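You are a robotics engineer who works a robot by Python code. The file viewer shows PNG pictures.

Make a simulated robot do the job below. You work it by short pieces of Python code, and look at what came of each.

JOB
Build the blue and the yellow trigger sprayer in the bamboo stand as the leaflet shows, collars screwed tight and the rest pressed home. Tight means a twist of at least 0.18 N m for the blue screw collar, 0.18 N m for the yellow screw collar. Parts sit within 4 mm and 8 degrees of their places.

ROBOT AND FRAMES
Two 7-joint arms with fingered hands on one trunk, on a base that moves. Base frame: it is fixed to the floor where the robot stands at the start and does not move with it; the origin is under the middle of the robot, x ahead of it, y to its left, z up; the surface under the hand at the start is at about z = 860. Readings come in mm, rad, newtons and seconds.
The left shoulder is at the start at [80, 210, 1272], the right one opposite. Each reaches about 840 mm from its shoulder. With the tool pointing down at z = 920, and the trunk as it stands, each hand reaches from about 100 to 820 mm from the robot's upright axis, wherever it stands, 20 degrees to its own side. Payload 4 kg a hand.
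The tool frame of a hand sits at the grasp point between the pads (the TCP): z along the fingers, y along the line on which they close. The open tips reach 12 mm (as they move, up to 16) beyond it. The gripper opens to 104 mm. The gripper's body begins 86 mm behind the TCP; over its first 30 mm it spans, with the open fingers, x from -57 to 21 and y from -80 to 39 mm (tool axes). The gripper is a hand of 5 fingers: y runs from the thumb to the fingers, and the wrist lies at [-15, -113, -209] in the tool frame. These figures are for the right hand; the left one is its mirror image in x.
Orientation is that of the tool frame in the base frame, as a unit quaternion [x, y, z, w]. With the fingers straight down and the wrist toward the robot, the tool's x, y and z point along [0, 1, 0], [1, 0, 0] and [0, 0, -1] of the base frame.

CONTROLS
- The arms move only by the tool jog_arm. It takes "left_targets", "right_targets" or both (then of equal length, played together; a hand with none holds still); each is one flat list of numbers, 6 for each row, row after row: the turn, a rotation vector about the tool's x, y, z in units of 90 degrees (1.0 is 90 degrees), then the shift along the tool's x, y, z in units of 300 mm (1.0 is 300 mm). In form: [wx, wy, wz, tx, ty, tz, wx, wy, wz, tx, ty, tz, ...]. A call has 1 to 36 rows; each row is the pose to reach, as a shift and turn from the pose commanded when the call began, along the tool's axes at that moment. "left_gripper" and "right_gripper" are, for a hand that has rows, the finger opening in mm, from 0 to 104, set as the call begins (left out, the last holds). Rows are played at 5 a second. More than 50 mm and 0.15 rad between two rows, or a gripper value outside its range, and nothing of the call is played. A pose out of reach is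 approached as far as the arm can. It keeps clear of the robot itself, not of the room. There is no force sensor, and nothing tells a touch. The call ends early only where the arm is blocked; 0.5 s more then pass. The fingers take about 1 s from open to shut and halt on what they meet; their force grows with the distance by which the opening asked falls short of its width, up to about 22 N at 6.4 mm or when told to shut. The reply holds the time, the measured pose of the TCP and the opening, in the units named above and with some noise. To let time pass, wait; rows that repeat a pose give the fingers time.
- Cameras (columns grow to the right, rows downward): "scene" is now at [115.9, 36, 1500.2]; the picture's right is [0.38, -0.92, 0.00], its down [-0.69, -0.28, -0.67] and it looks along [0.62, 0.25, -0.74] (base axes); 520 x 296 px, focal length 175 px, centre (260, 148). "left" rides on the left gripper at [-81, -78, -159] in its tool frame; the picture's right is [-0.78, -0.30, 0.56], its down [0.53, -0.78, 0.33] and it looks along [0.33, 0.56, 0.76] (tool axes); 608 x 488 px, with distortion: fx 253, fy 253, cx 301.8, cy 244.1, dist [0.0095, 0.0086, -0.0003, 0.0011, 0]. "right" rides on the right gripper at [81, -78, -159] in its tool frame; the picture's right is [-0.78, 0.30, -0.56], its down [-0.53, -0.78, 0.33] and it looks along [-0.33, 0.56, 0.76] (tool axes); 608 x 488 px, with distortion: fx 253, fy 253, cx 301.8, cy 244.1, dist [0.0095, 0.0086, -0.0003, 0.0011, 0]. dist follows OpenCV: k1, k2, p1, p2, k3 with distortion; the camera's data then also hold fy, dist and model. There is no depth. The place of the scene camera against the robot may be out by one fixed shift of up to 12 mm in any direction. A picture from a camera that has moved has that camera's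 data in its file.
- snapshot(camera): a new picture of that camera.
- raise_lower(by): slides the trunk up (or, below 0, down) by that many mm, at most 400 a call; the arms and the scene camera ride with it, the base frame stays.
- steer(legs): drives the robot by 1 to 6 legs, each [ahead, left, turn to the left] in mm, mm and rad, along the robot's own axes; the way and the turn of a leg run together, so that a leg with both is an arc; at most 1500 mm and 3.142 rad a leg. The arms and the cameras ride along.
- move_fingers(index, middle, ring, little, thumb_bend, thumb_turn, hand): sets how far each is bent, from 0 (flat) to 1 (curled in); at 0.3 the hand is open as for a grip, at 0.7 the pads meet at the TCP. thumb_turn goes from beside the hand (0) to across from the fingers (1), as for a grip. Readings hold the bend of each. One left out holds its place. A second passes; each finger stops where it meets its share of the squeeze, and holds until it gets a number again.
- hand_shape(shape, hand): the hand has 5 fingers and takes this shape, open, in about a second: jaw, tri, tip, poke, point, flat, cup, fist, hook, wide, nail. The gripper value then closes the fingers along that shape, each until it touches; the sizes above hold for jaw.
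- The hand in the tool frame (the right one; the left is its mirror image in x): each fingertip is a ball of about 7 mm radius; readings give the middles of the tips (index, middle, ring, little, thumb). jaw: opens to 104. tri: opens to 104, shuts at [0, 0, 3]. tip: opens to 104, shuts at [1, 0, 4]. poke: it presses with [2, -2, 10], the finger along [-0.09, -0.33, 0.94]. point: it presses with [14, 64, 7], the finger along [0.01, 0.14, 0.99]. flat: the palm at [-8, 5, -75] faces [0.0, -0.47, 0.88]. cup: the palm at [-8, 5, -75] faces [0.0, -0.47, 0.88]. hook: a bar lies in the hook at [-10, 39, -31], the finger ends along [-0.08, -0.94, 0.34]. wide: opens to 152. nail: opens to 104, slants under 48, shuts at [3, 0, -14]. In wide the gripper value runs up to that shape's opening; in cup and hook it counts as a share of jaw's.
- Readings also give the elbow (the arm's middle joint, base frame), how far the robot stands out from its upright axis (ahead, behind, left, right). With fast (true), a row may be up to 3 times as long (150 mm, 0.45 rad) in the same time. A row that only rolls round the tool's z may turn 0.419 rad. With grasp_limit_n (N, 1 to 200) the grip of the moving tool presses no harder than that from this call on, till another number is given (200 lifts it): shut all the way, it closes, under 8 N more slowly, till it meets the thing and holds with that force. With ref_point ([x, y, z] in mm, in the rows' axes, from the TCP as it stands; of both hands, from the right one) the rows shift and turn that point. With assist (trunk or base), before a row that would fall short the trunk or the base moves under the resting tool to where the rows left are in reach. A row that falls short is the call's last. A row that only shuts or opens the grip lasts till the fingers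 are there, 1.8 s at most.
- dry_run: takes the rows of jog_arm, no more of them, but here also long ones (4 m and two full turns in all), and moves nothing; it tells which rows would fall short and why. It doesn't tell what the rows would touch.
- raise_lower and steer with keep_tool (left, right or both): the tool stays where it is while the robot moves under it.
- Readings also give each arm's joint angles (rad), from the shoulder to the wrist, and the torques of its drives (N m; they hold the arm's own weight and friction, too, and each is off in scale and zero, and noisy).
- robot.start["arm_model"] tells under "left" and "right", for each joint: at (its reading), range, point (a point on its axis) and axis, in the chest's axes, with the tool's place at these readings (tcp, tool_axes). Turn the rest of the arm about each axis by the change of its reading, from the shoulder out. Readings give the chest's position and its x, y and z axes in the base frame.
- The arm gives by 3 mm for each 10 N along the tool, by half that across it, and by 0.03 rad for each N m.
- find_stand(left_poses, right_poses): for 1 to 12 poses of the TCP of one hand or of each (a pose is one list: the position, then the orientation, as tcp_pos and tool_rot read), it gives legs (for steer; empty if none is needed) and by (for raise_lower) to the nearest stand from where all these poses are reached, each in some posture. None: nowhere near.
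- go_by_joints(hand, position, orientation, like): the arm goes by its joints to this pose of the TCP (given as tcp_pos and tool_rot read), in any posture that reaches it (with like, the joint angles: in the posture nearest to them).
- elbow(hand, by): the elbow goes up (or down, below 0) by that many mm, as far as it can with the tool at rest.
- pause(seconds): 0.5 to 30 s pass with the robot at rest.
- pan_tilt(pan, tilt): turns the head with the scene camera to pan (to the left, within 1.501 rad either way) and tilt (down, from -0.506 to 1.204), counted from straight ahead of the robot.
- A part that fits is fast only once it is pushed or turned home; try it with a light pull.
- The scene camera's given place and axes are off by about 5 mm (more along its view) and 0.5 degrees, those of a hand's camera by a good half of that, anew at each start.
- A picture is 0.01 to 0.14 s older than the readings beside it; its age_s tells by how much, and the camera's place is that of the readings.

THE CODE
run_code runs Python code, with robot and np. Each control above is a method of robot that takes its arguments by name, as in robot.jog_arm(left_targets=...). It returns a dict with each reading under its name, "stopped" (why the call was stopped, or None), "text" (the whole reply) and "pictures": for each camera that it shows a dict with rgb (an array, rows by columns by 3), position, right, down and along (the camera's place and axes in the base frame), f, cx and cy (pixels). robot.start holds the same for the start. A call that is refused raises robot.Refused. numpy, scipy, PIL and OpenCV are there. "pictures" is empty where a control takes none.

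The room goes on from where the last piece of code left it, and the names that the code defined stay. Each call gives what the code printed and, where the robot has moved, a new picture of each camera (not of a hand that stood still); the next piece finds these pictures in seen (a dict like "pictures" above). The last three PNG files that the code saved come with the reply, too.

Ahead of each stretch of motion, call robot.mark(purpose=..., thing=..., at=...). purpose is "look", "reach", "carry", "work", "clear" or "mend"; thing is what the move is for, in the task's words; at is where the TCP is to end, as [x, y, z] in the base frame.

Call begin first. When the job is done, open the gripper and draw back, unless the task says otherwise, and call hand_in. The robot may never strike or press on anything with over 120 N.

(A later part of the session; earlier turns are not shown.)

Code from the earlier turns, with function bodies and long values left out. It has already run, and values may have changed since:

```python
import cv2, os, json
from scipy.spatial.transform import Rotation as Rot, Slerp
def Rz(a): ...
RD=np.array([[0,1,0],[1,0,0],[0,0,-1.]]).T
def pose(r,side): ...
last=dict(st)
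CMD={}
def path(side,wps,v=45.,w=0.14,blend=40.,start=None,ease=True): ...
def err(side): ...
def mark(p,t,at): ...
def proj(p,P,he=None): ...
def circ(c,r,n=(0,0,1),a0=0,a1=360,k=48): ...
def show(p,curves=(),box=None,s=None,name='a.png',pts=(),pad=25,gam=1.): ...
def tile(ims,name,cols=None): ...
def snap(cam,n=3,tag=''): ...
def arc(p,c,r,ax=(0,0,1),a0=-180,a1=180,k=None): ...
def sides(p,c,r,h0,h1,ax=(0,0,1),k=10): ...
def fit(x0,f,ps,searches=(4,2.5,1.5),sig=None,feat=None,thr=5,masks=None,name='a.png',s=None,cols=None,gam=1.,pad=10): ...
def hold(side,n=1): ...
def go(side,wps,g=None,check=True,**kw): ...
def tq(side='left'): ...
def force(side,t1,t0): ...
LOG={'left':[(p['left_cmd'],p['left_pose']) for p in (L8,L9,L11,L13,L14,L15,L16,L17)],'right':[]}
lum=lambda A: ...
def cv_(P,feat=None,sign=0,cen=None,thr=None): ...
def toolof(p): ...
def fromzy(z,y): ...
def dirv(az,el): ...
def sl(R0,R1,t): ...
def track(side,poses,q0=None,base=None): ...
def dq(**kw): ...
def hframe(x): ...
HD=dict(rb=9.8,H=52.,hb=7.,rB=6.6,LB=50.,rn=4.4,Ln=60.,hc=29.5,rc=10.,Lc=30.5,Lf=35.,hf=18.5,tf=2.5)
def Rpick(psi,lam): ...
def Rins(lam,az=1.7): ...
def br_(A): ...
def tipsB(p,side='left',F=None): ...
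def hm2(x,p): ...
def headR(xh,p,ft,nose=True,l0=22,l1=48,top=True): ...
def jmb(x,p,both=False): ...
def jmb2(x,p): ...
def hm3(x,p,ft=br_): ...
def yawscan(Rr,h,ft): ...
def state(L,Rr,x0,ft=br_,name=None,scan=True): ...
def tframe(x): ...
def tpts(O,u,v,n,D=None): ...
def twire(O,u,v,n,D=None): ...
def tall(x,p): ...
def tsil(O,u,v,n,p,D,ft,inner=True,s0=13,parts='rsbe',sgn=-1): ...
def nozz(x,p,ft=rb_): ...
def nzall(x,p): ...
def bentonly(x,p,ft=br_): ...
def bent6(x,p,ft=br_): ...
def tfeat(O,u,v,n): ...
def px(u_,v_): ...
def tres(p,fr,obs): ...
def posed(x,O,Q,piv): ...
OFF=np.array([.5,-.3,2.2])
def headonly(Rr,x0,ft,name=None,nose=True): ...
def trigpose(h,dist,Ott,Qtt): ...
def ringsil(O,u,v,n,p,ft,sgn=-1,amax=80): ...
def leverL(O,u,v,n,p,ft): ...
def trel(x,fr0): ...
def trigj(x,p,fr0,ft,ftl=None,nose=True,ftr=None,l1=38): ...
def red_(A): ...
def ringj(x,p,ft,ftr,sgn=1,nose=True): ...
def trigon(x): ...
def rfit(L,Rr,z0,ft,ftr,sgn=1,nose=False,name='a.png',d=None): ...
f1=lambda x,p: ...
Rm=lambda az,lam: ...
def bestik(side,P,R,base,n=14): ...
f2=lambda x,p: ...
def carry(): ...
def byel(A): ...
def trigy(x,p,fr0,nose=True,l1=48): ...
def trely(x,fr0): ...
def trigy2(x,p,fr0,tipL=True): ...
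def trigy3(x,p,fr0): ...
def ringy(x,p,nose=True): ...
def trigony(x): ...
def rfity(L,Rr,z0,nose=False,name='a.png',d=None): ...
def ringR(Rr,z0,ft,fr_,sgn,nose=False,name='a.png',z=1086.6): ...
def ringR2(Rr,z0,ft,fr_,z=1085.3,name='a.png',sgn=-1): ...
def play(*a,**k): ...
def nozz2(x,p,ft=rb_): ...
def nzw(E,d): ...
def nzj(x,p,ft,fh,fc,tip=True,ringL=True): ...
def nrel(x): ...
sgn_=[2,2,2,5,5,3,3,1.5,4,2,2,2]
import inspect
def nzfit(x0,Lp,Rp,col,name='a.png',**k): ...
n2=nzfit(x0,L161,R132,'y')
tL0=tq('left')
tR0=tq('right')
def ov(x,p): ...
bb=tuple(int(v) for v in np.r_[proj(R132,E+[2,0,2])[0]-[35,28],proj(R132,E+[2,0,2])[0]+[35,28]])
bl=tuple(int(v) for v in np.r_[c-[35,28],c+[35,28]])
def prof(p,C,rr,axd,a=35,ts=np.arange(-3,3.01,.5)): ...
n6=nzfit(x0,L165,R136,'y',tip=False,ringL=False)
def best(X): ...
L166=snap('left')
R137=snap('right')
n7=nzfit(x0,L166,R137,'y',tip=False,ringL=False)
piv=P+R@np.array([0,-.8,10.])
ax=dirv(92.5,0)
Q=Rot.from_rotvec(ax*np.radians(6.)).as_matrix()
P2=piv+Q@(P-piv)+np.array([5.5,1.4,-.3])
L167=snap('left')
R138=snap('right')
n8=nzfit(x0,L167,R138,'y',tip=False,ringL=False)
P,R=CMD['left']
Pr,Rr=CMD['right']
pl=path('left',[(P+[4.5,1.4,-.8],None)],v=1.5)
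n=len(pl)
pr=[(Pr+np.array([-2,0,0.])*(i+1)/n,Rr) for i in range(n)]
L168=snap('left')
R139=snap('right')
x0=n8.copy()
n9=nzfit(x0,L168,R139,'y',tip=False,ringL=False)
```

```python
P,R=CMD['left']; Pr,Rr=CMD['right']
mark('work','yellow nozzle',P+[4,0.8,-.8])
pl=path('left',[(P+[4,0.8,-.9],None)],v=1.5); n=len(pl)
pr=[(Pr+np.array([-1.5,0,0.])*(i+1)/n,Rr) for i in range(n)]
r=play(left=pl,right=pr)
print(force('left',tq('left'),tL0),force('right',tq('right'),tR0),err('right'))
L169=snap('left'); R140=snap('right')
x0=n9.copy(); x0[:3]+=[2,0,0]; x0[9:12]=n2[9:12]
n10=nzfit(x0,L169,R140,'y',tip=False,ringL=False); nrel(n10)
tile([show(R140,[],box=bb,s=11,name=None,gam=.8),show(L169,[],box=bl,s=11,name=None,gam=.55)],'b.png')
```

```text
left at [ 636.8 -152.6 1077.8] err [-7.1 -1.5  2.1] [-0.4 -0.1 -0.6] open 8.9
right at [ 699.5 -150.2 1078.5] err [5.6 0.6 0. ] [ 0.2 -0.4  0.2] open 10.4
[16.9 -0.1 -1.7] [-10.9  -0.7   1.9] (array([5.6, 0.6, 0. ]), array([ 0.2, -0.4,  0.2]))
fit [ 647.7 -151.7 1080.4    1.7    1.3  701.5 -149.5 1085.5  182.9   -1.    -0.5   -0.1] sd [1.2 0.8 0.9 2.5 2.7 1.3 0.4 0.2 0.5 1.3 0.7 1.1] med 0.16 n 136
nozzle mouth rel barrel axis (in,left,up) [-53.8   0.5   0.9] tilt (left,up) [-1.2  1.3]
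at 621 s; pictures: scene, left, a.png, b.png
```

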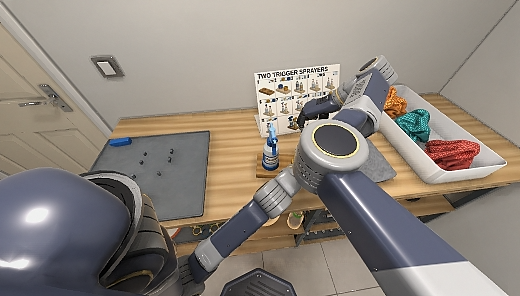

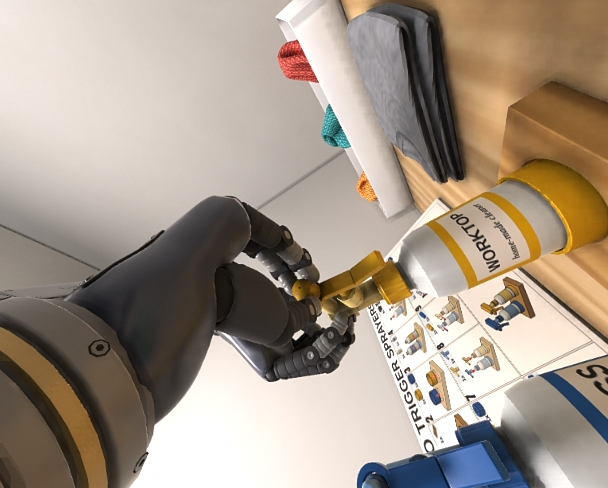

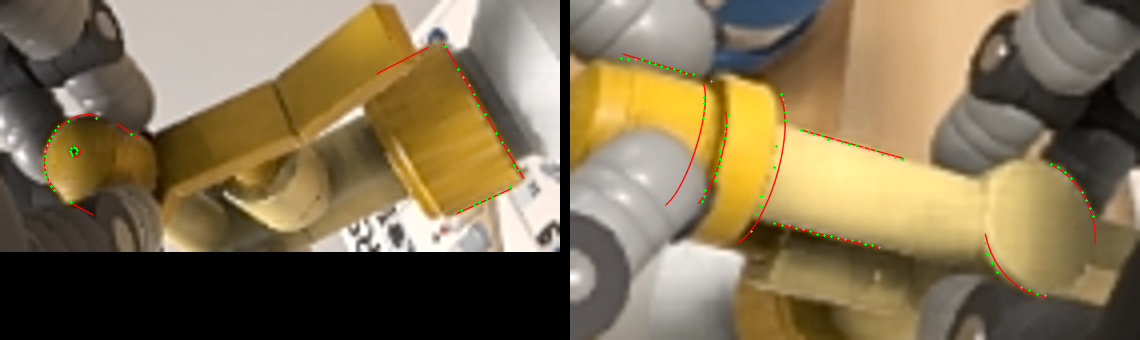

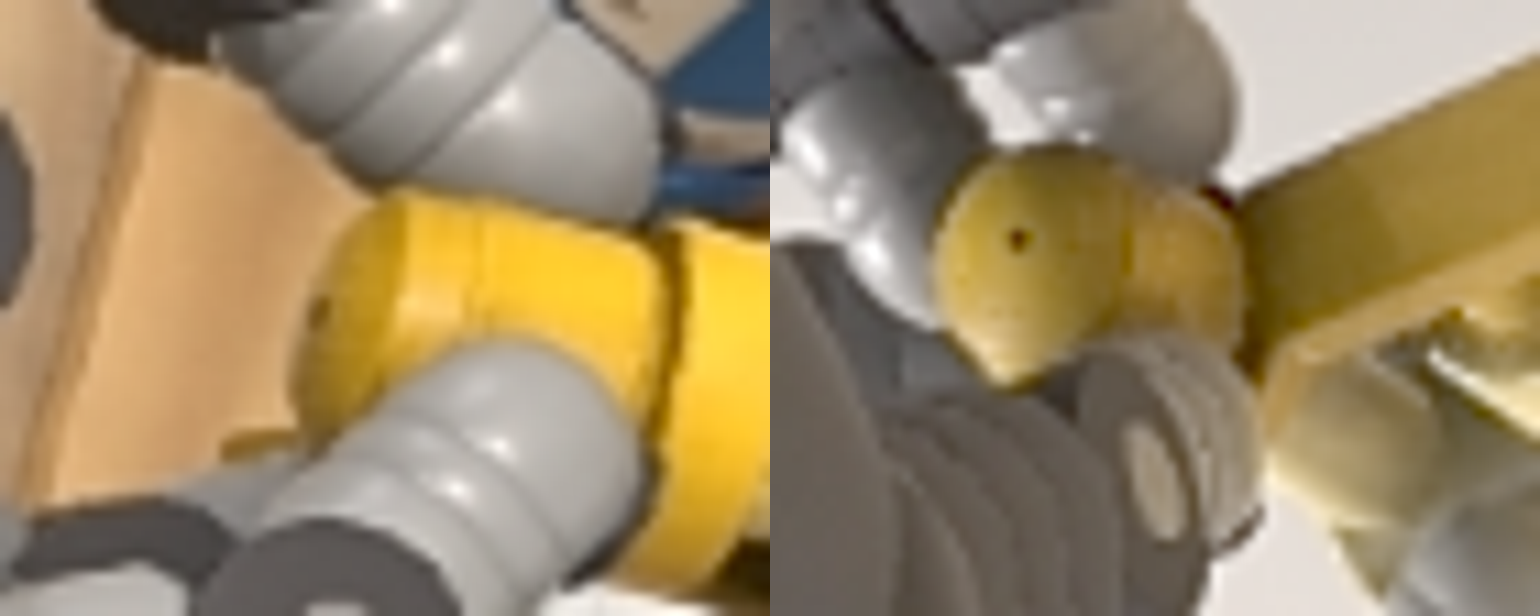

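```python
def nzR(x,p,ft=byel,fh=lum):
    "right camera: nozzle on the barrel axis; head x,y,yaw, mouth dist, ring dist"
    h=np.r_[x[0],x[1],1087.,x[2],0,0]; T,e,s,a=hframe(h); B=T-a*HD['hb']; E=B+e*x[3]; d=-e; m=E-d*8; O=B+e*x[4]
    return [cv_(arc(p,E-d*.3,8.5,d,a0=-70,a1=10),lum,-1,m-d*20),cv_(arc(p,E-d*14.6,8.0,d,a0=-70,a1=10),lum,1,m-d*40),cv_(arc(p,O,10.5,e,a0=-70,a1=70),ft,-1,O+e*30)]+headR(h,p,fh,nose=False,l1=38)
def axprof(p,h,rr,x0=38,x1=72,ang=0,s=14):
    "unrolled view along the barrel axis at radius rr"
    T,e,s_,a=hframe(h); B=T-a*HD['hb']
    xs=np.arange(x1,x0,-1/s); th=np.radians(np.arange(-60,60,.7))
    v=p['position']-B; v-=e*(v@e); v/=np.linalg.norm(v); w=np.cross(e,v)
    P=B+xs[None,:,None]*e+rr*(np.cos(th)[:,None,None]*v+np.sin(th)[:,None,None]*w)
    uv=proj(p,P.reshape(-1,3)).reshape(len(th),len(xs),2).astype(np.float32)
    im=cv2.remap(p['rgb'],uv[...,0],uv[...,1],cv2.INTER_CUBIC).copy()
    for x in range(40,x1,5): im[::6,int((x1-x)*s)]=(255,0,0) if x!=50 else (0,0,255)
    return im
ims=[]
for p,x in [(R138,n8),(R139,n9),(R140,n10)]:
    h=np.r_[x[5:8]+OFF+x[9:12],x[8],0,0]
    ims+=[axprof(p,h,8.5),axprof(p,h,10.5),axprof(p,h,6.5)]
tile(ims,'a.png',3)
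```

```text
at 621 s; pictures: a.png
```

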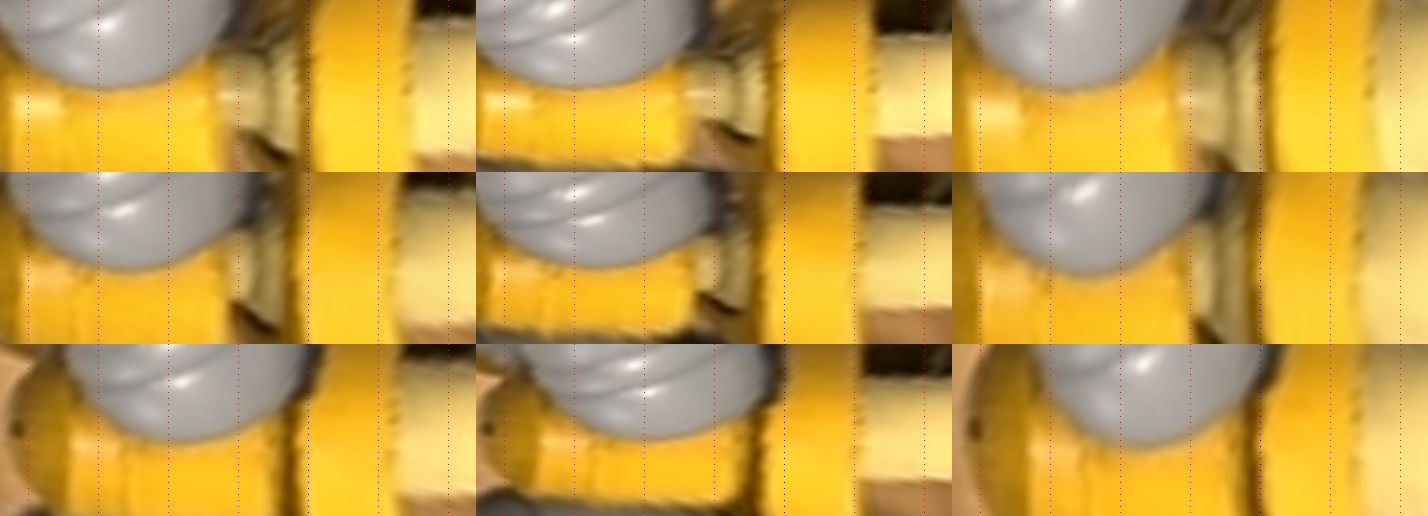

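```python
P,R=CMD['left']; Pr,Rr=CMD['right']
mark('work','yellow nozzle',P+[2,0,0])
r=play(left=[(P+[1,.2,-.2],R),(P+[2,.4,-.4],R),(P+[2.3,.4,-.4],R)])
print(force('left',tq('left'),tL0),force('right',tq('right'),tR0),err('right'))
R141=snap('right')
P2=P+[-16.5,-1.5,1.6]; Pr2=Pr+[3.5,0,0]
pl=path('left',[(P2,None)],v=4); n=len(pl)
pr=[(Pr+(Pr2-Pr)*(i+1)/n,Rr) for i in range(n)]
r=play(left=pl,right=pr)
print(force('left',tq('left'),tL0),force('right',tq('right'),tR0),err('right'))
L170=snap('left'); R142=snap('right')
ims=[]
for p in [R141,R142]:
    h=fit([n10[5]+OFF[0]-1,n10[6]+OFF[1],n10[8]],lambda x,p:headR(np.r_[x[:2],1086.,x[2],0,0],p,lum,nose=False,l1=38),[p],searches=(5,3,1.5),sig=[4,4,5],masks=[None],thr=3)
    h=np.r_[h[:2],1086,h[2],0,0]
    ims+=[axprof(p,h,8.5),axprof(p,h,10.5),show(p,[],box=bb,s=6,name=None,gam=.8)]
tile(ims,'a.png',3)
```

```text
left at [ 638.8 -152.4 1078.1] err [-7.4 -1.7  2.8] [-0.5 -0.2 -0.7] open 9.0
[23.4 -2.5 -2.1] [-12.3  -1.1   1.1] (array([ 5. ,  1.2, -1.2]), array([ 0.2, -0.5,  0.1]))
left at [ 629.4 -151.8 1077.6] err [2.  0.8 0.3] [-0.1 -0.1  0.2] open 7.7
right at [ 695.5 -151.2 1077.5] err [-1.9 -0.4 -1. ] [-0.1  0.5  0.4] open 10.8
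[-4.9 -6.7  1. ] [ 6.5  2.1 -1.7] (array([-1.9, -0.4, -1. ]), array([-0.1,  0.5,  0.4]))
fit [ 701.5 -149.3  183.7] sd [0.5 0.3 0.6] med 0.17 n 47
fit [ 696.  -150.5  181.1] sd [0.6 0.3 0.5] med 0.13 n 49
at 624 s; pictures: scene, left, a.png
```

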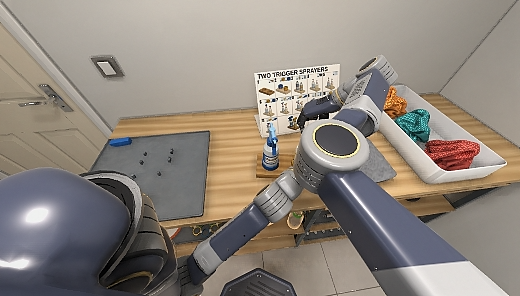

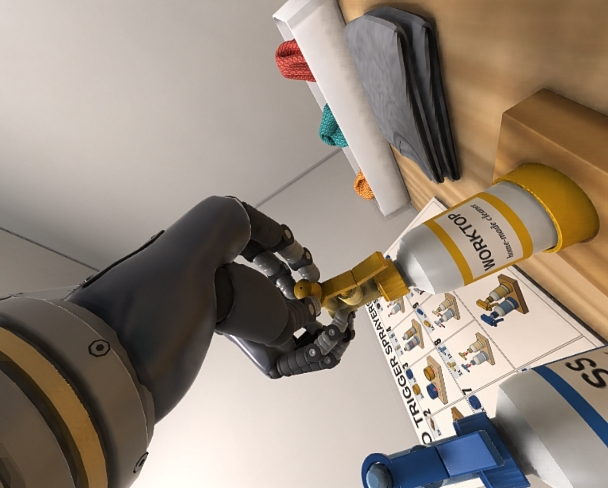

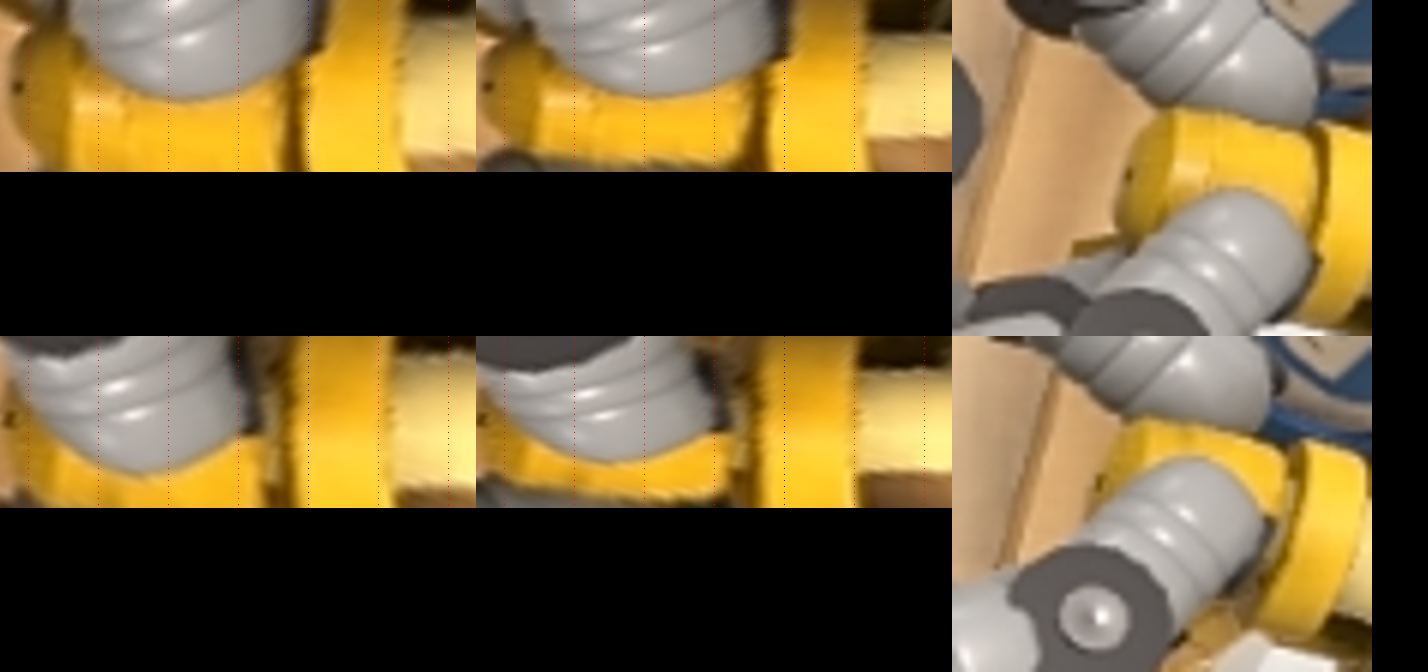

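```python
print(len(LOG['left']),len(LOG['right']))
def azel(v): return np.degrees(np.arctan2(v[1],v[0])),np.degrees(np.arcsin(np.clip(v[2],-1,1)))
Lg=[q[1] for q in LOG['left']]
for i,(P,R) in enumerate(Lg[-110:]):
    if i%2==0: print(i,np.round(P,1),'z',np.round(azel(R[:,2])),'y',np.round(azel(R[:,1])))
print(np.round(last['left_joint angles'],2),np.round(last['right_joint angles'],2))
print(np.round(robot.start['arm_model']['left']['range'],2).tolist())
```

```text
1 1
0 [788.6 316.7 876.9] z [  0. -90.] y [25.  0.]
[-0.6 -0.  -0.1  2.  -0.5 -0.6 -1.1] [-0.7  1.6  1.6  0.9 -1.  -1.8 -1.7]
[[-1.87, 1.87], [-1.15, 2.16], [-2.57, 2.57], [0.03, 2.57], [-2.86, 2.86], [-2.01, 2.01], [-3.0, 3.0]]
at 624 s; pictures: none, as the robot has not moved
```

```python
P,R=CMD['left']
mark('clear','yellow nozzle',[606,-153,1081])
pl=[(P+[3,0,0],R),(P+[4,0,0],R),(P+[3.5,0,0],R)]+path('left',[([606,-153.5,1081],None)],v=10,start=(P+[3.5,0,0],R))
r=play(left=pl,lg=34)
print(err('right'))
L171=snap('left'); R143=snap('right')
p=R143
h=fit([698,-150,182],lambda x,p:headR(np.r_[x[:2],1086.,x[2],0,0],p,lum,nose=False,l1=38),[p],searches=(5,3,1.5),sig=[4,4,5],masks=[None],thr=3)
h=np.r_[h[:2],1086,h[2],0,0]
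tile([axprof(p,h,8.5),axprof(p,h,10.5),show(p,[],box=bb,s=8,name=None,gam=.8)],'a.png',3)
# plan to the tray
st=CMD['left']
for psi in (10,25,40):
    Rp=Rpick(psi,0); NB=np.array([527,474,877.3])
    pl=path('left',[([575,-110,1085],sl(st[1],Rp,.05)),([520,120,1060],sl(st[1],Rp,.45)),([515,400,985],sl(st[1],Rp,.92)),(NB+[0,0,35],Rp)],v=48,w=.14)
    tr=track('left',pl); rg=np.array(robot.start['arm_model']['left']['range'])
    print(psi,len(pl),'maxerr',max(np.abs(e).max() for q,e in tr),'marg',min(np.min(np.minimum(q-rg[:,0],rg[:,1]-q)) for q,e in tr),np.round(tr[-1][0],2))
    print(dq(left=pl))
```

```text
left at [ 604.3 -154.8 1081.6] err [-1.7 -1.3  0.6] [-0.1 -0.1 -0. ] open 31.8
(array([ 1.5,  0.3, -0.7]), array([0. , 0.1, 0.2]))
fit [ 699.3 -149.6  178.8] sd [0.5 0.3 0.6] med 0.14 n 48
10 18 maxerr 0.11524673771076355 marg 0.020000000000000018 [-0.8 -1.1  1.5  1.7  1.2 -0.9 -0.3]
left hand would fall short: row 6, 7, 8, 9, 10, 11, 12, 13, 14, 15, 16, 17, 18 (row 6: the arm would meet the robot's body; short by 18.0 mm and 0.07 rad; another posture of the arm reaches the last pose; with assist the robot looks for a place from which the rows are in reach)
25 19 maxerr 0.09417981583679509 marg 0.020000000000000018 [-0.7 -1.1  1.4  1.8  0.9 -0.9  0.2]
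left hand would fall short: row 7, 8, 9, 10, 11, 12, 13, 14, 15, 16, 17, 18, 19 (row 7: the arm would meet the robot's body; short by 14.0 mm and 0.052 rad; another posture of the arm reaches the last pose; with assist the robot looks for a place from which the rows are in reach)
40 20 maxerr 0.07273465673556981 marg 0.020000000000000018 [-0.8 -1.1  1.4  1.9  0.7 -1.   0.6]
left hand would fall short: row 9, 10, 11, 12, 13, 14, 15, 16, 17, 18, 19, 20 (row 9: the arm would meet the robot's body; short by 28.0 mm and 0.122 rad; another posture of the arm reaches the last pose; with assist the robot looks for a place from which the rows are in reach)
at 626 s; pictures: scene, left, a.png
```

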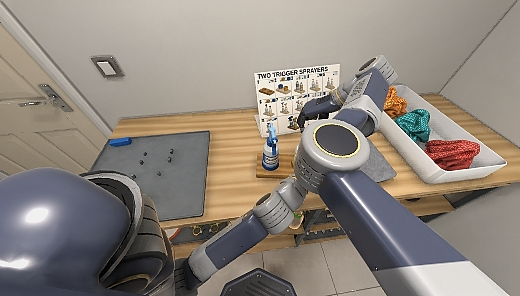

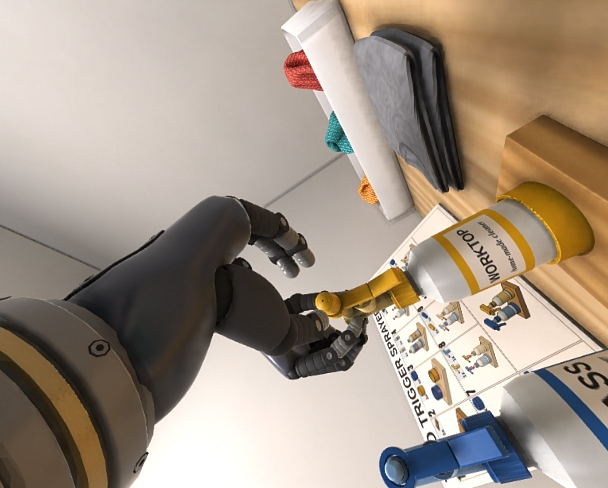

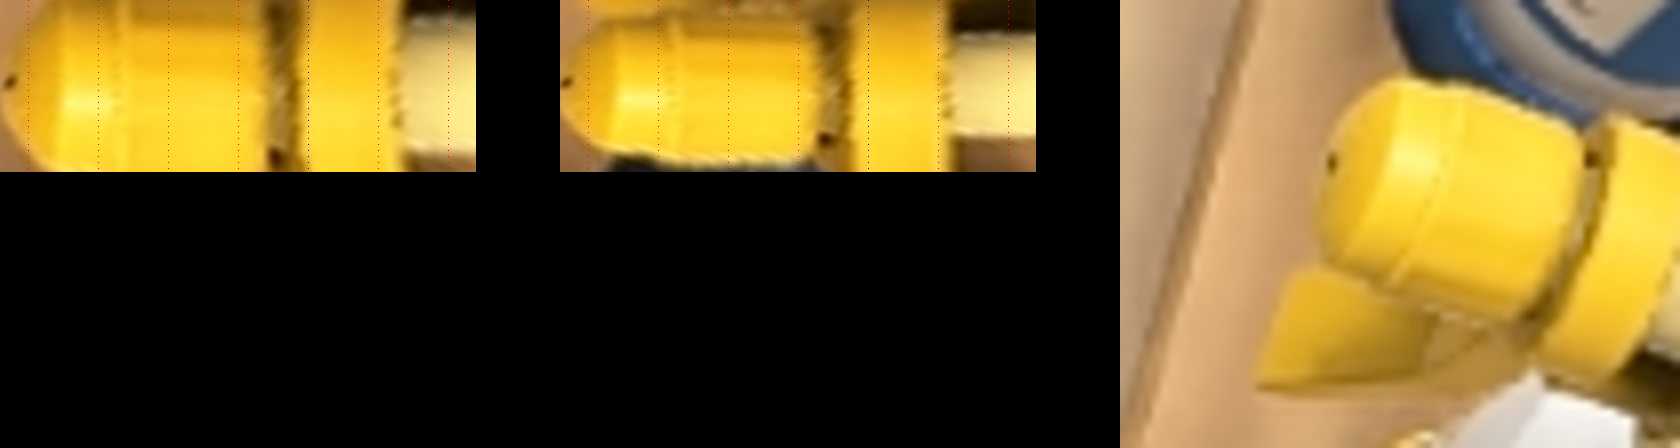

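```python
st=CMD['left']; NB=np.array([527,474,877.3])
def cand(psi,kind):
    Rp=Rpick(psi,0); R0=st[1]
    if kind==0: # pitch down first, then yaw
        w=[([580,-100,1088],Rins(15,5)),([560,60,1085],Rins(60,15)),([550,220,1050],Rpick(-50,0)),([535,400,985],Rpick(psi-10,0))]
    if kind==1: # translate, then slerp
        w=[([585,-100,1085],R0),([590,80,1085],sl(R0,Rp,.15)),([590,250,1070],sl(R0,Rp,.55)),([545,420,985],sl(R0,Rp,.95))]
    if kind==2: # roll first
        w=[([585,-100,1085],R0),([590,80,1085],fromzy(dirv(15,-15),dirv(-75,40))),([590,250,1070],fromzy(dirv(25,-45),dirv(-10,45))),([545,420,985],sl(R0,Rp,.95))]
    if kind==3:
        w=[([582,-100,1088],Rins(12,3)),([575,40,1090],Rins(45,5)),([590,200,1070],Rpick(-55,0)),([560,390,990],Rpick(psi-15,0))]
    return path('left',w+[(NB+[0,0,35],Rp)],v=48,w=.14)
for kind in range(4):
    for psi in (10,30):
        pl=cand(psi,kind); print(kind,psi,len(pl),dq(left=pl)[:230])
```

```text
0 10 22 left hand would fall short: row 6, 7, 8, 9, 10, 11, 12, 13, 14, 15, 16, 17, 18, 19, 20, 21, 22 (row 6: the arm would meet the robot's body; short by 27.0 mm and 0.14 rad; another posture of the arm reaches the last pose; with assi
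0 30 24 left hand would fall short: row 5, 6, 7, 8, 9, 10, 11, 12, 13, 14, 15, 16, 17, 18, 19, 20, 21, 22, 23, 24 (row 5: the arm would meet the robot's body; short by 4.0 mm and 0.017 rad; another posture of the arm reaches the last pose
1 10 21 left hand would fall short: row 8, 9, 10, 11, 12, 13, 14, 15, 16, 17, 18, 19 (row 8: the arm would meet the robot's body; short by 29.0 mm and 0.14 rad; another posture of the arm reaches the last pose; with assist the robot looks
1 30 22 left hand would fall short: row 9, 10, 11, 12, 13, 14, 15, 16, 17, 18, 19, 20 (row 9: the arm would meet the robot's body; short by 27.0 mm and 0.14 rad; another posture of the arm reaches the last pose; with assist the robot look
2 10 21 every row is in reach
2 30 22 every row is in reach
3 10 22 left hand would fall short: row 5, 6, 7, 8, 9, 10, 11, 12, 13, 14, 15, 16, 17, 18, 19, 20, 21, 22 (row 5: the arm would meet the robot's body; short by 29.0 mm and 0.122 rad; another posture of the arm reaches the last pose; with 
3 30 25 left hand would fall short: row 5, 6, 7, 8, 9, 10, 11, 12, 13, 14, 15, 16, 17, 18, 19, 20, 21, 22, 23, 24, 25 (row 5: the arm would meet the robot's body; short by 25.0 mm and 0.105 rad; another posture of the arm reaches the last
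at 626 s; pictures: scene
```

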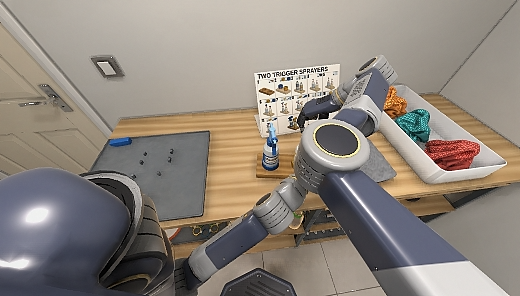

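```python
pl=cand(20,2)
Pr,Rr=CMD['right']; print(Pr,azel(Rr[:,1]),azel(Rr[:,2]))
R1_=Rz(2.8)@Rr
mark('work','yellow sprayer head',Pr)
r=play(right=[(Pr,Rz(1.4)@Rr),(Pr,R1_)])
RB=Rz(84)@RD; HB=np.array([695,-27,1078.5])
pr=[(Pr,R1_)]*2+path('right',[(Pr+[0,0,34],R1_,14),(HB+[0,0,36],RB,30),(HB+[0,0,18],RB,10)],start=(Pr,R1_),blend=10)
n=max(len(pl),len(pr)); pl+= [pl[-1]]*(n-len(pl)); pr+=[pr[-1]]*(n-len(pr))
t=dq(left=pl,right=pr); print(n,t)
if t.count('every row')>=1 and 'short' not in t:
    mark('reach','blue nozzle and blue sprayer head',NB+[0,0,35])
    r=play(left=pl,right=pr,lg=30,rg=42)
    L172=snap('left'); R144=snap('right')
```

```text
[ 697.4 -150.8 1078.5] (np.float64(76.01753171291605), np.float64(0.0)) (np.float64(0.0), np.float64(-90.0))
right at [ 699.1 -150.6 1077.9] err [ 1.7  0.2 -0.6] [-0.1  0.   0. ] open 11.0
21 every row is in reach
left at [526.6 474.  912.3] err [-0.4  0.   0. ] [-0.2 -0.1  0. ] open 29.0
right at [ 695.5  -27.4 1095.7] err [ 0.5 -0.4 -0.8] [ 0.1 -0.1 -0.1] open 41.4
at 632 s; pictures: scene, right, left
```

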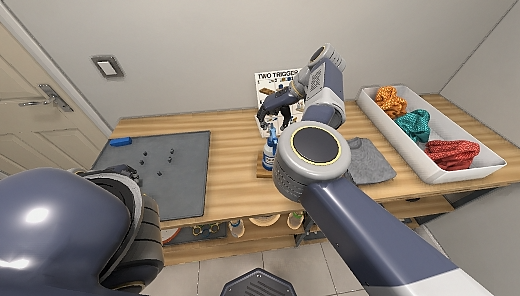

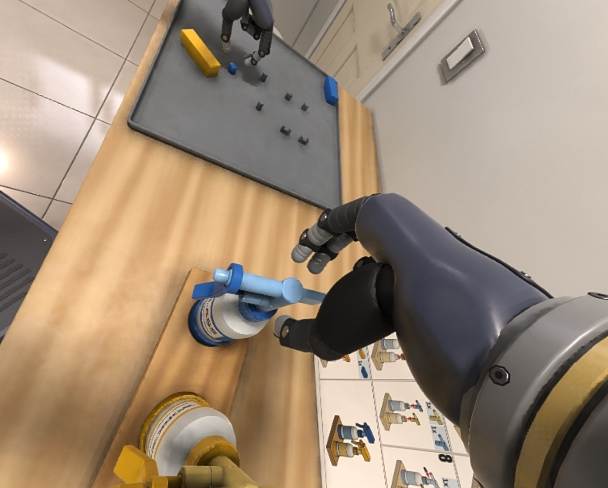

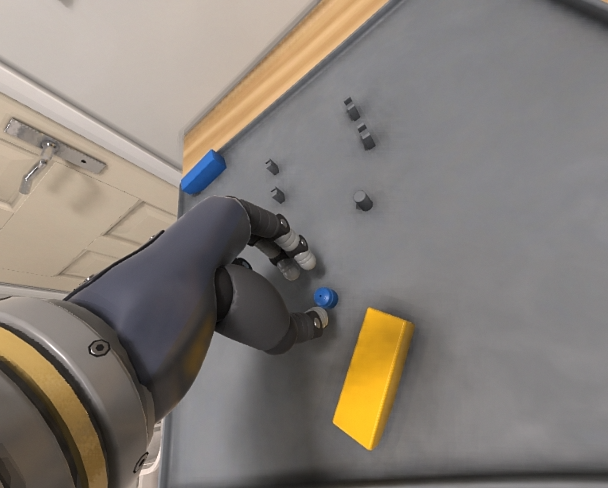

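```python
zb=fit([527,474],lambda x,p:nozz2(x,p,br_),[L172],searches=(5,3,1.5),sig=[5,5],masks=[None],thr=3,name='a.png',gam=.8)
hb_=ringR(R144,[695.5,-27,191,43.5,0,0],br_,br_,1,nose=False,name='b.png',z=1086.6)
```

```text
fit [526.7 476.7] sd [0.2 0.2] med 0.08 n 38
fit [695.4 -26.8 191.6  42.    0.1   0.1] sd [0.5 0.2 0.6 0.9 3.  3. ] med 0.07 n 28
at 632 s; pictures: a.png, b.png
```

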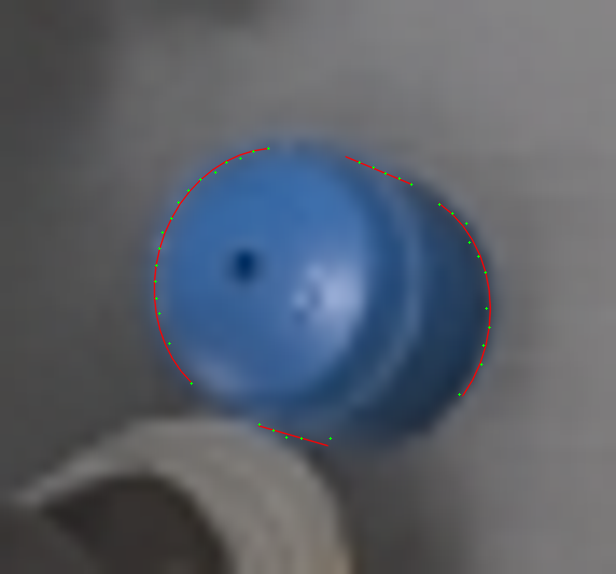

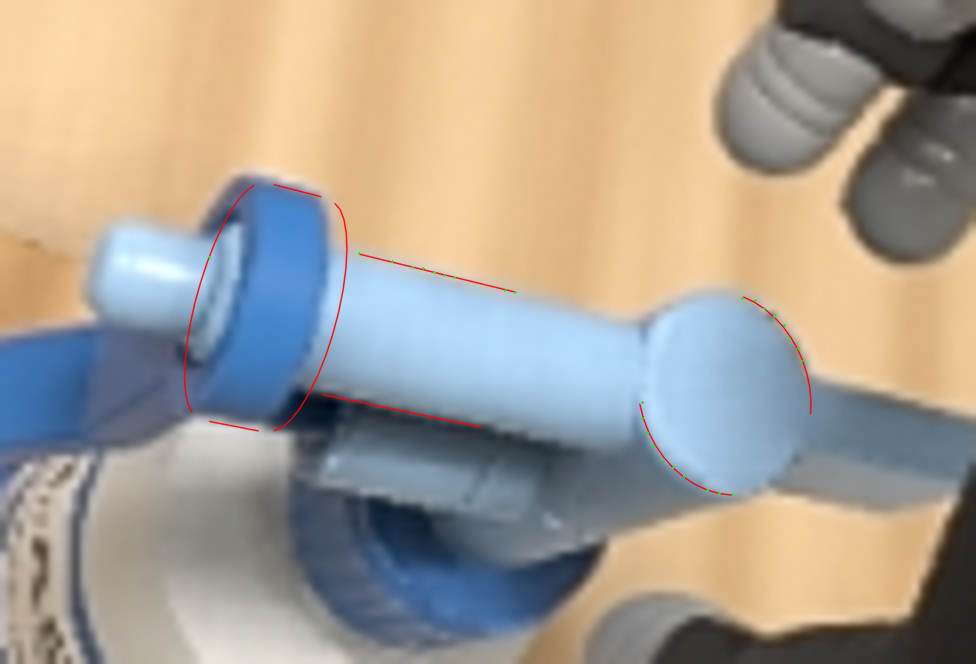

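```python
hb=headonly(R144,[695,-26.6,1084.4,191.6],br_); print(hb)
Rp=CMD['left'][1]
PN=np.array([526.7,476.7,878.0])+Rp@np.array([0,.5,0])
RB=Rz(hb[3]-90-17)@RD; PH=np.r_[hb[:2],1078.5]+RB@np.array([.3,-1,0])
pl=path('left',[(PN+[0,0,14],None,14),(PN,None,6)],blend=4)
pr=path('right',[(PH,RB)],v=5)
mark('reach','blue nozzle and blue sprayer head',PN)
r=play(left=pl,right=pr)
L173=snap('left'); R145=snap('right')
zb2=fit(zb,lambda x,p:nozz2(x,p,br_),[L173],searches=(4,2,1.5),sig=[5,5],masks=[None],thr=3,name='a.png',gam=.8,pad=30)
print(tipsB(L173,'left') if False else '', toolof(L173) if False else '')
Pm,Rm_=pose(last,'left'); print('nozzle in tool',Rm_.T@(np.r_[zb2,865.5]-Pm))
```

```text
fit [695.5 -26.5 191.1] sd [0.4 0.3 0.4] med 0.14 n 32
[ 695.5  -26.5 1084.4  191.1    0.5    0.5]
left at [526.3 477.2 877.7] err [-0.9  0.3 -0.3] [-0.2 -0.1  0. ] open 29.0
right at [ 696.5  -28.8 1077.9] err [ 1.4 -1.3 -0.6] [ 0.1 -0.1 -0.2] open 41.4
fit [526.9 475.9] sd [0.2 0.2] med 0.07 n 29
 
nozzle in tool [-1.4  0.1 12.2]
at 634 s; pictures: scene, right, left, a.png
```

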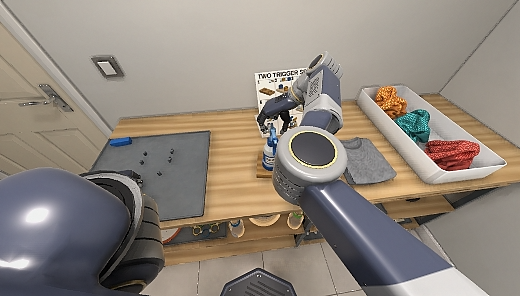

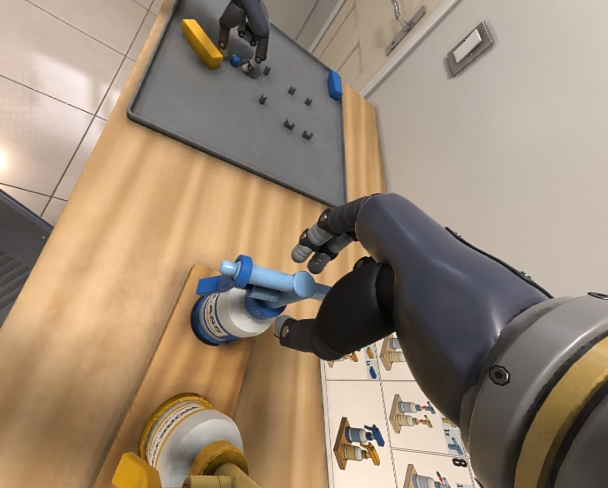

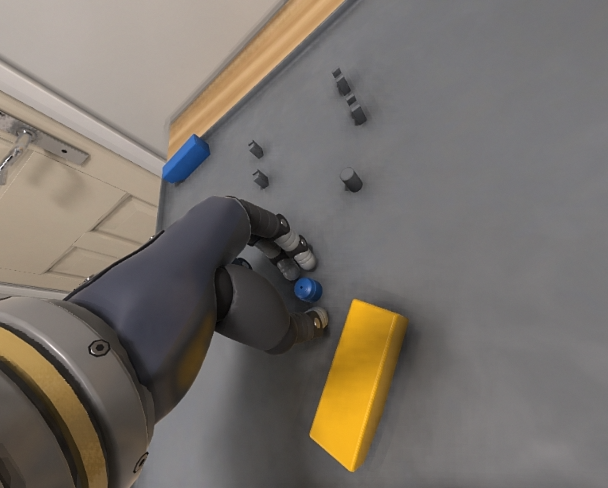

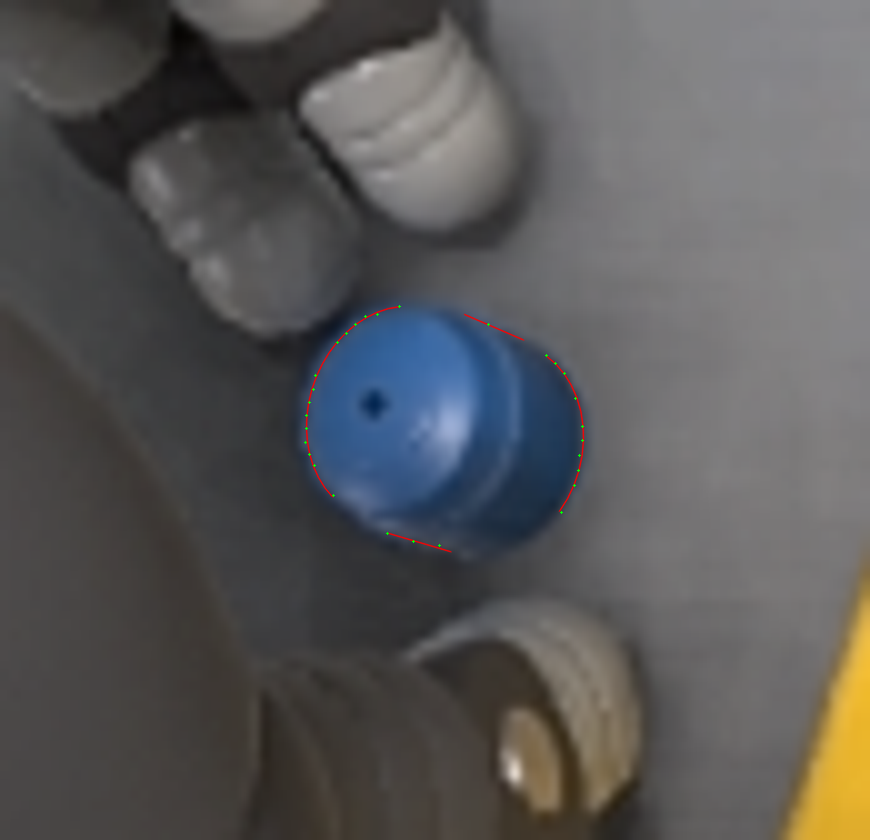

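```python
r=play(left=[(CMD['left'][0]+CMD['left'][1]@np.array([-.7,0,0]),CMD['left'][1])],lg=0,grasp_limit_n=8)
L174=snap('left')
def nzL(x,p,ft=br_,pf=(14.6,8.1,17.)):
    E=np.array(x[:3]); d=x[3:6]/np.linalg.norm(x[3:6]) if len(x)==6 else None
    return E,d
def nzT(x,p,ft,pf,sides_=(0,1)):
    "nozzle in tool frame: mouth xyz, tilt about y, tilt about x"
    Pm,Rm_=toolof(p)[:2]; E=Pm+Rm_@np.array(x[:3]); d=Rm_@np.array([np.tan(np.radians(x[3])),np.tan(np.radians(x[4])),1.]); d/=np.linalg.norm(d)
    m=E-d*8; H=E-d*pf[2]; vv=p['position']-H; vv/=np.linalg.norm(vv); sd=sides(p,E,8.8,-10.5,-1.2,d,k=8)
    return [cv_(arc(p,E-d*pf[0],pf[1],d,a0=110,a1=250),ft,-1,m),cv_(circ(H,.95,vv,k=12),lum,1,H),cv_(arc(p,E-d*.4,8.6,d,a0=-50,a1=50),ft,-1,m)]+[cv_(sd[k],ft,-1,m) for k in sides_]
xs=fit([-1.4,0.1,12.2,14.6,8.1,17],lambda x,p:nzT([x[0],x[1],x[2],0,0],p,br_,x[3:6]),[L173],searches=(3,2,1.5),sig=[2,2,.01,1,.5,1],masks=[None],thr=3,name='a.png',gam=.8)
pfb=xs[3:6]
xg=fit([-.5,-.5,12.2,0,0],lambda x,p:nzT(x,p,br_,pfb),[L174],searches=(3,2,1.5),sig=[2,2,.5,5,5],masks=[None],thr=3,name='b.png',gam=.8)
```

```text
left at [526.7 477.8 878.1] err [-0.7  1.6  0.1] [-0.2 -0.1  0. ] open 7.3
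fit [-0.7  0.8 12.2 14.4  8.  16.9] sd [0.2 0.2 0.  0.7 0.4 0.5] med 0.08 n 45
fit [ 0.1  0.6 12.2  1.3 -2. ] sd [0.5 0.7 0.5 2.4 3.5] med 0.16 n 37
at 635 s; pictures: scene, left, a.png, b.png
```

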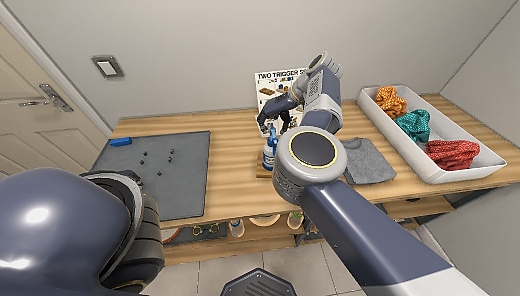

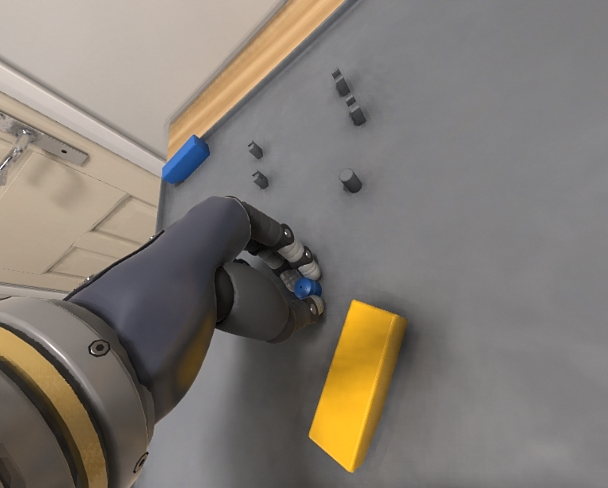

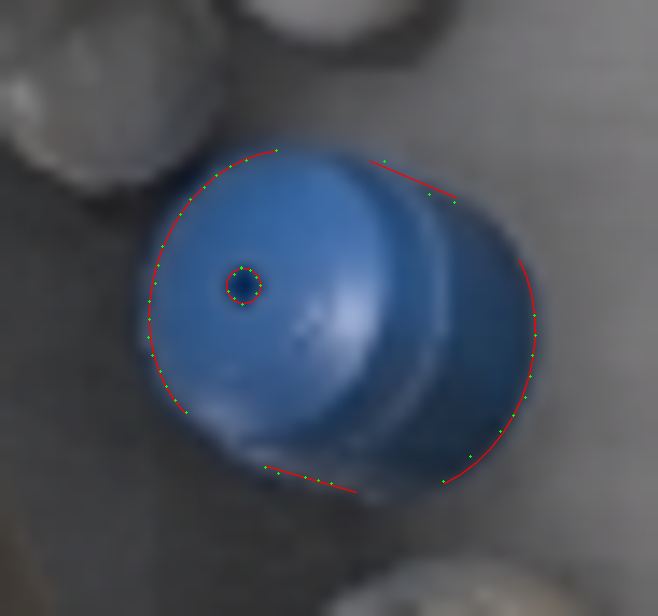

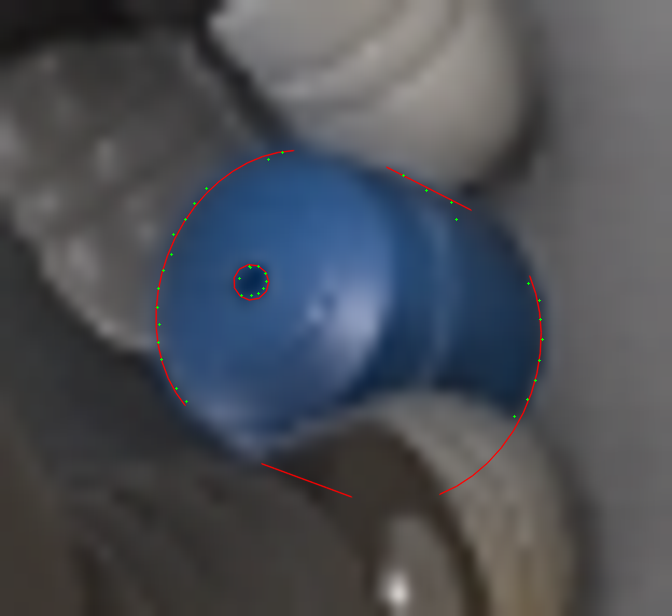

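```python
P,Rp=CMD['left']; R0=Rins(0,1.7)
TG=np.array([695,-27,1078.4])-dirv(1.7,0)*(75+12.2)
w=[(P+[0,0,30],Rp,12),([545,430,985],sl(R0,Rp,.95)),([590,250,1070],fromzy(dirv(25,-45),dirv(-10,45))),([585,85,1085],fromzy(dirv(12,-12),dirv(-78,35))),([588,-22,1080],R0),(TG,R0,10)]
pl=path('left',w,v=45,w=.14,blend=25)
Pr,Rr=CMD['right']; Rr2=Rz(181.7-hb[3])@Rr; Pr2=Pr+[-.5,0,0]
pr=[(Pr,Rr)]*6+[(Pr+(Pr2-Pr)*t,sl(Rr,Rr2,t)) for t in (.15,.4,.65,.88,1)]
pr+=[pr[-1]]*(len(pl)-len(pr))
t=dq(left=pl,right=pr); print(len(pl),t)
if 'short' not in t:
    mark('carry','blue nozzle',TG)
    r=play(left=pl,right=pr,rg=0)
    L175=snap('left'); R146=snap('right')
```

```text
25 every row is in reach
left at [ 606.7  -29.6 1079.5] err [-1.1 -0.   1.1] [-0.1 -0.3  0.2] open 7.4
right at [ 694.2  -29.  1078.1] err [-0.4 -1.5 -0.4] [0.  0.1 0.4] open 12.3
at 640 s; pictures: scene, right, left
```

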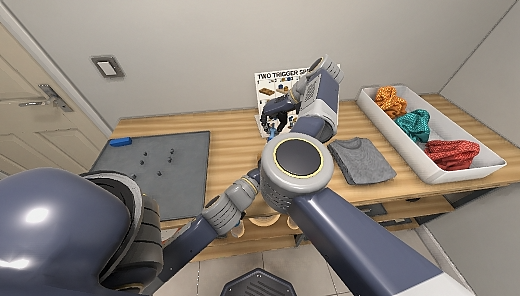

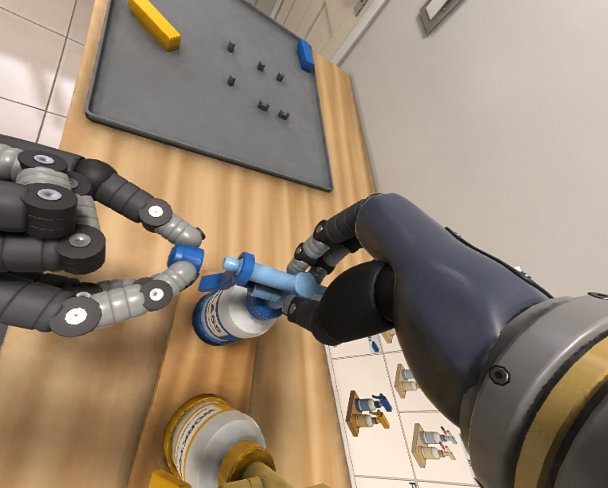

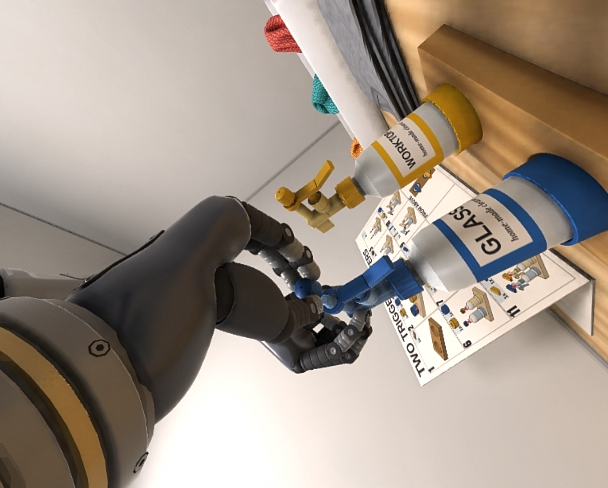

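```python
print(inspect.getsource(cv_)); 
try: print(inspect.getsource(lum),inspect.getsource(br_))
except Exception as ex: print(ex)
def nzb(x,p,tip=True,ringL=True,noseL=False):
    off=(OFF+x[9:12]) if p['cam']=='right' else np.zeros(3)
    E=np.array(x[:3])+off; d=dirv(x[3],x[4]); m=E-d*8; h=np.r_[x[5:8]+off,x[8],0,0]; T,e,s,a=hframe(h); B=T-a*HD['hb']; O=B+e*43.6
    if p['cam']=='right':
        sd=sides(p,E,8.8,-10.5,-1.2,d,k=12); k=0 if (sd[0][0]-E)@s<(sd[1][0]-E)@s else 1
        o=[cv_(sd[k],br_,-1,m),cv_(arc(p,E-d*.2,8.5,d,a0=-70,a1=70),lum,1,m-d*20)]
        return o+headR(h,p,br_,nose=tip,l1=38)+[cv_(arc(p,O,10.5,e,a0=-70,a1=70),lum,1,O+e*30),cv_(arc(p,O+e*6.5,6.6,e,a0=-60,a1=60),lum,0)]
    Ct=T-a*51.5; H=E-d*16.9; vv=p['position']-H; vv/=np.linalg.norm(vv)
    o=[cv_(arc(p,E-d*14.4,8.0,d,a0=100,a1=260),br_,-1,m),cv_(circ(H,.95,vv,k=12),lum,1,H),cv_(arc(p,E-d*.4,8.6,d,a0=-40,a1=40),lum,1,m)]
    if ringL: o+=[cv_(arc(p,O+e*6.5,6.6,e,a0=-90,a1=90),lum,-1,O+e*6.5),cv_(arc(p,O,10.6,e,a0=35,a1=110),br_,-1,O)]
    return o+[cv_(q,br_,-1,Ct-a*10) for q in sides(p,Ct,17.5,-18,-5,a,k=10)]+[cv_(arc(p,Ct-a*21.3,17.3,a,a0=-70,a1=70),br_,-1,Ct-a*10)]
def nzbfit(x0,Lp,Rp,name='a.png',**k):
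    return fit(x0,lambda x,p:nzb(x,p,**k),[Lp,Rp],searches=(4,2.5,1.5),sig=sgn_,masks=[None,None],thr=3,name=name,gam=.7)
hb2=headonly(R146,[694.5,-27,1084.4,182],br_)
Pm,Rm_=toolof(L175); E0=Pm+Rm_@xg[:3]
m1=nzbfit(np.r_[E0,3,1,hb2[:2],1084.2,hb2[3],0,0,0],L175,R146); nrel(m1)
bb=tuple(int(v) for v in np.r_[proj(R146,m1[5:8]+[-62,0,-4])[0]-[35,28],proj(R146,m1[5:8]+[-62,0,-4])[0]+[35,28]])
tile([show(R146,[],box=bb,s=11,name=None,gam=.8),show(L175,[],box=bl,s=11,name=None,gam=.55)],'b.png')
```

```text
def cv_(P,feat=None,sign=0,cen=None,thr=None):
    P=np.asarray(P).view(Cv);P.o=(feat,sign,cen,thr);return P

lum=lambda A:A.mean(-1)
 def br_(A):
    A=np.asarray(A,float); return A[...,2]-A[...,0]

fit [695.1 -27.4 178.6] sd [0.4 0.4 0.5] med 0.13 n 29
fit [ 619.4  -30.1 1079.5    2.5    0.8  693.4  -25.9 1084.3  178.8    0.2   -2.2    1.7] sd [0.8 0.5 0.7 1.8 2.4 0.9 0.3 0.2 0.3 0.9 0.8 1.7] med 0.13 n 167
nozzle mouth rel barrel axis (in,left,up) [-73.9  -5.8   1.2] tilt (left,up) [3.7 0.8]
at 640 s; pictures: a.png, b.png
```

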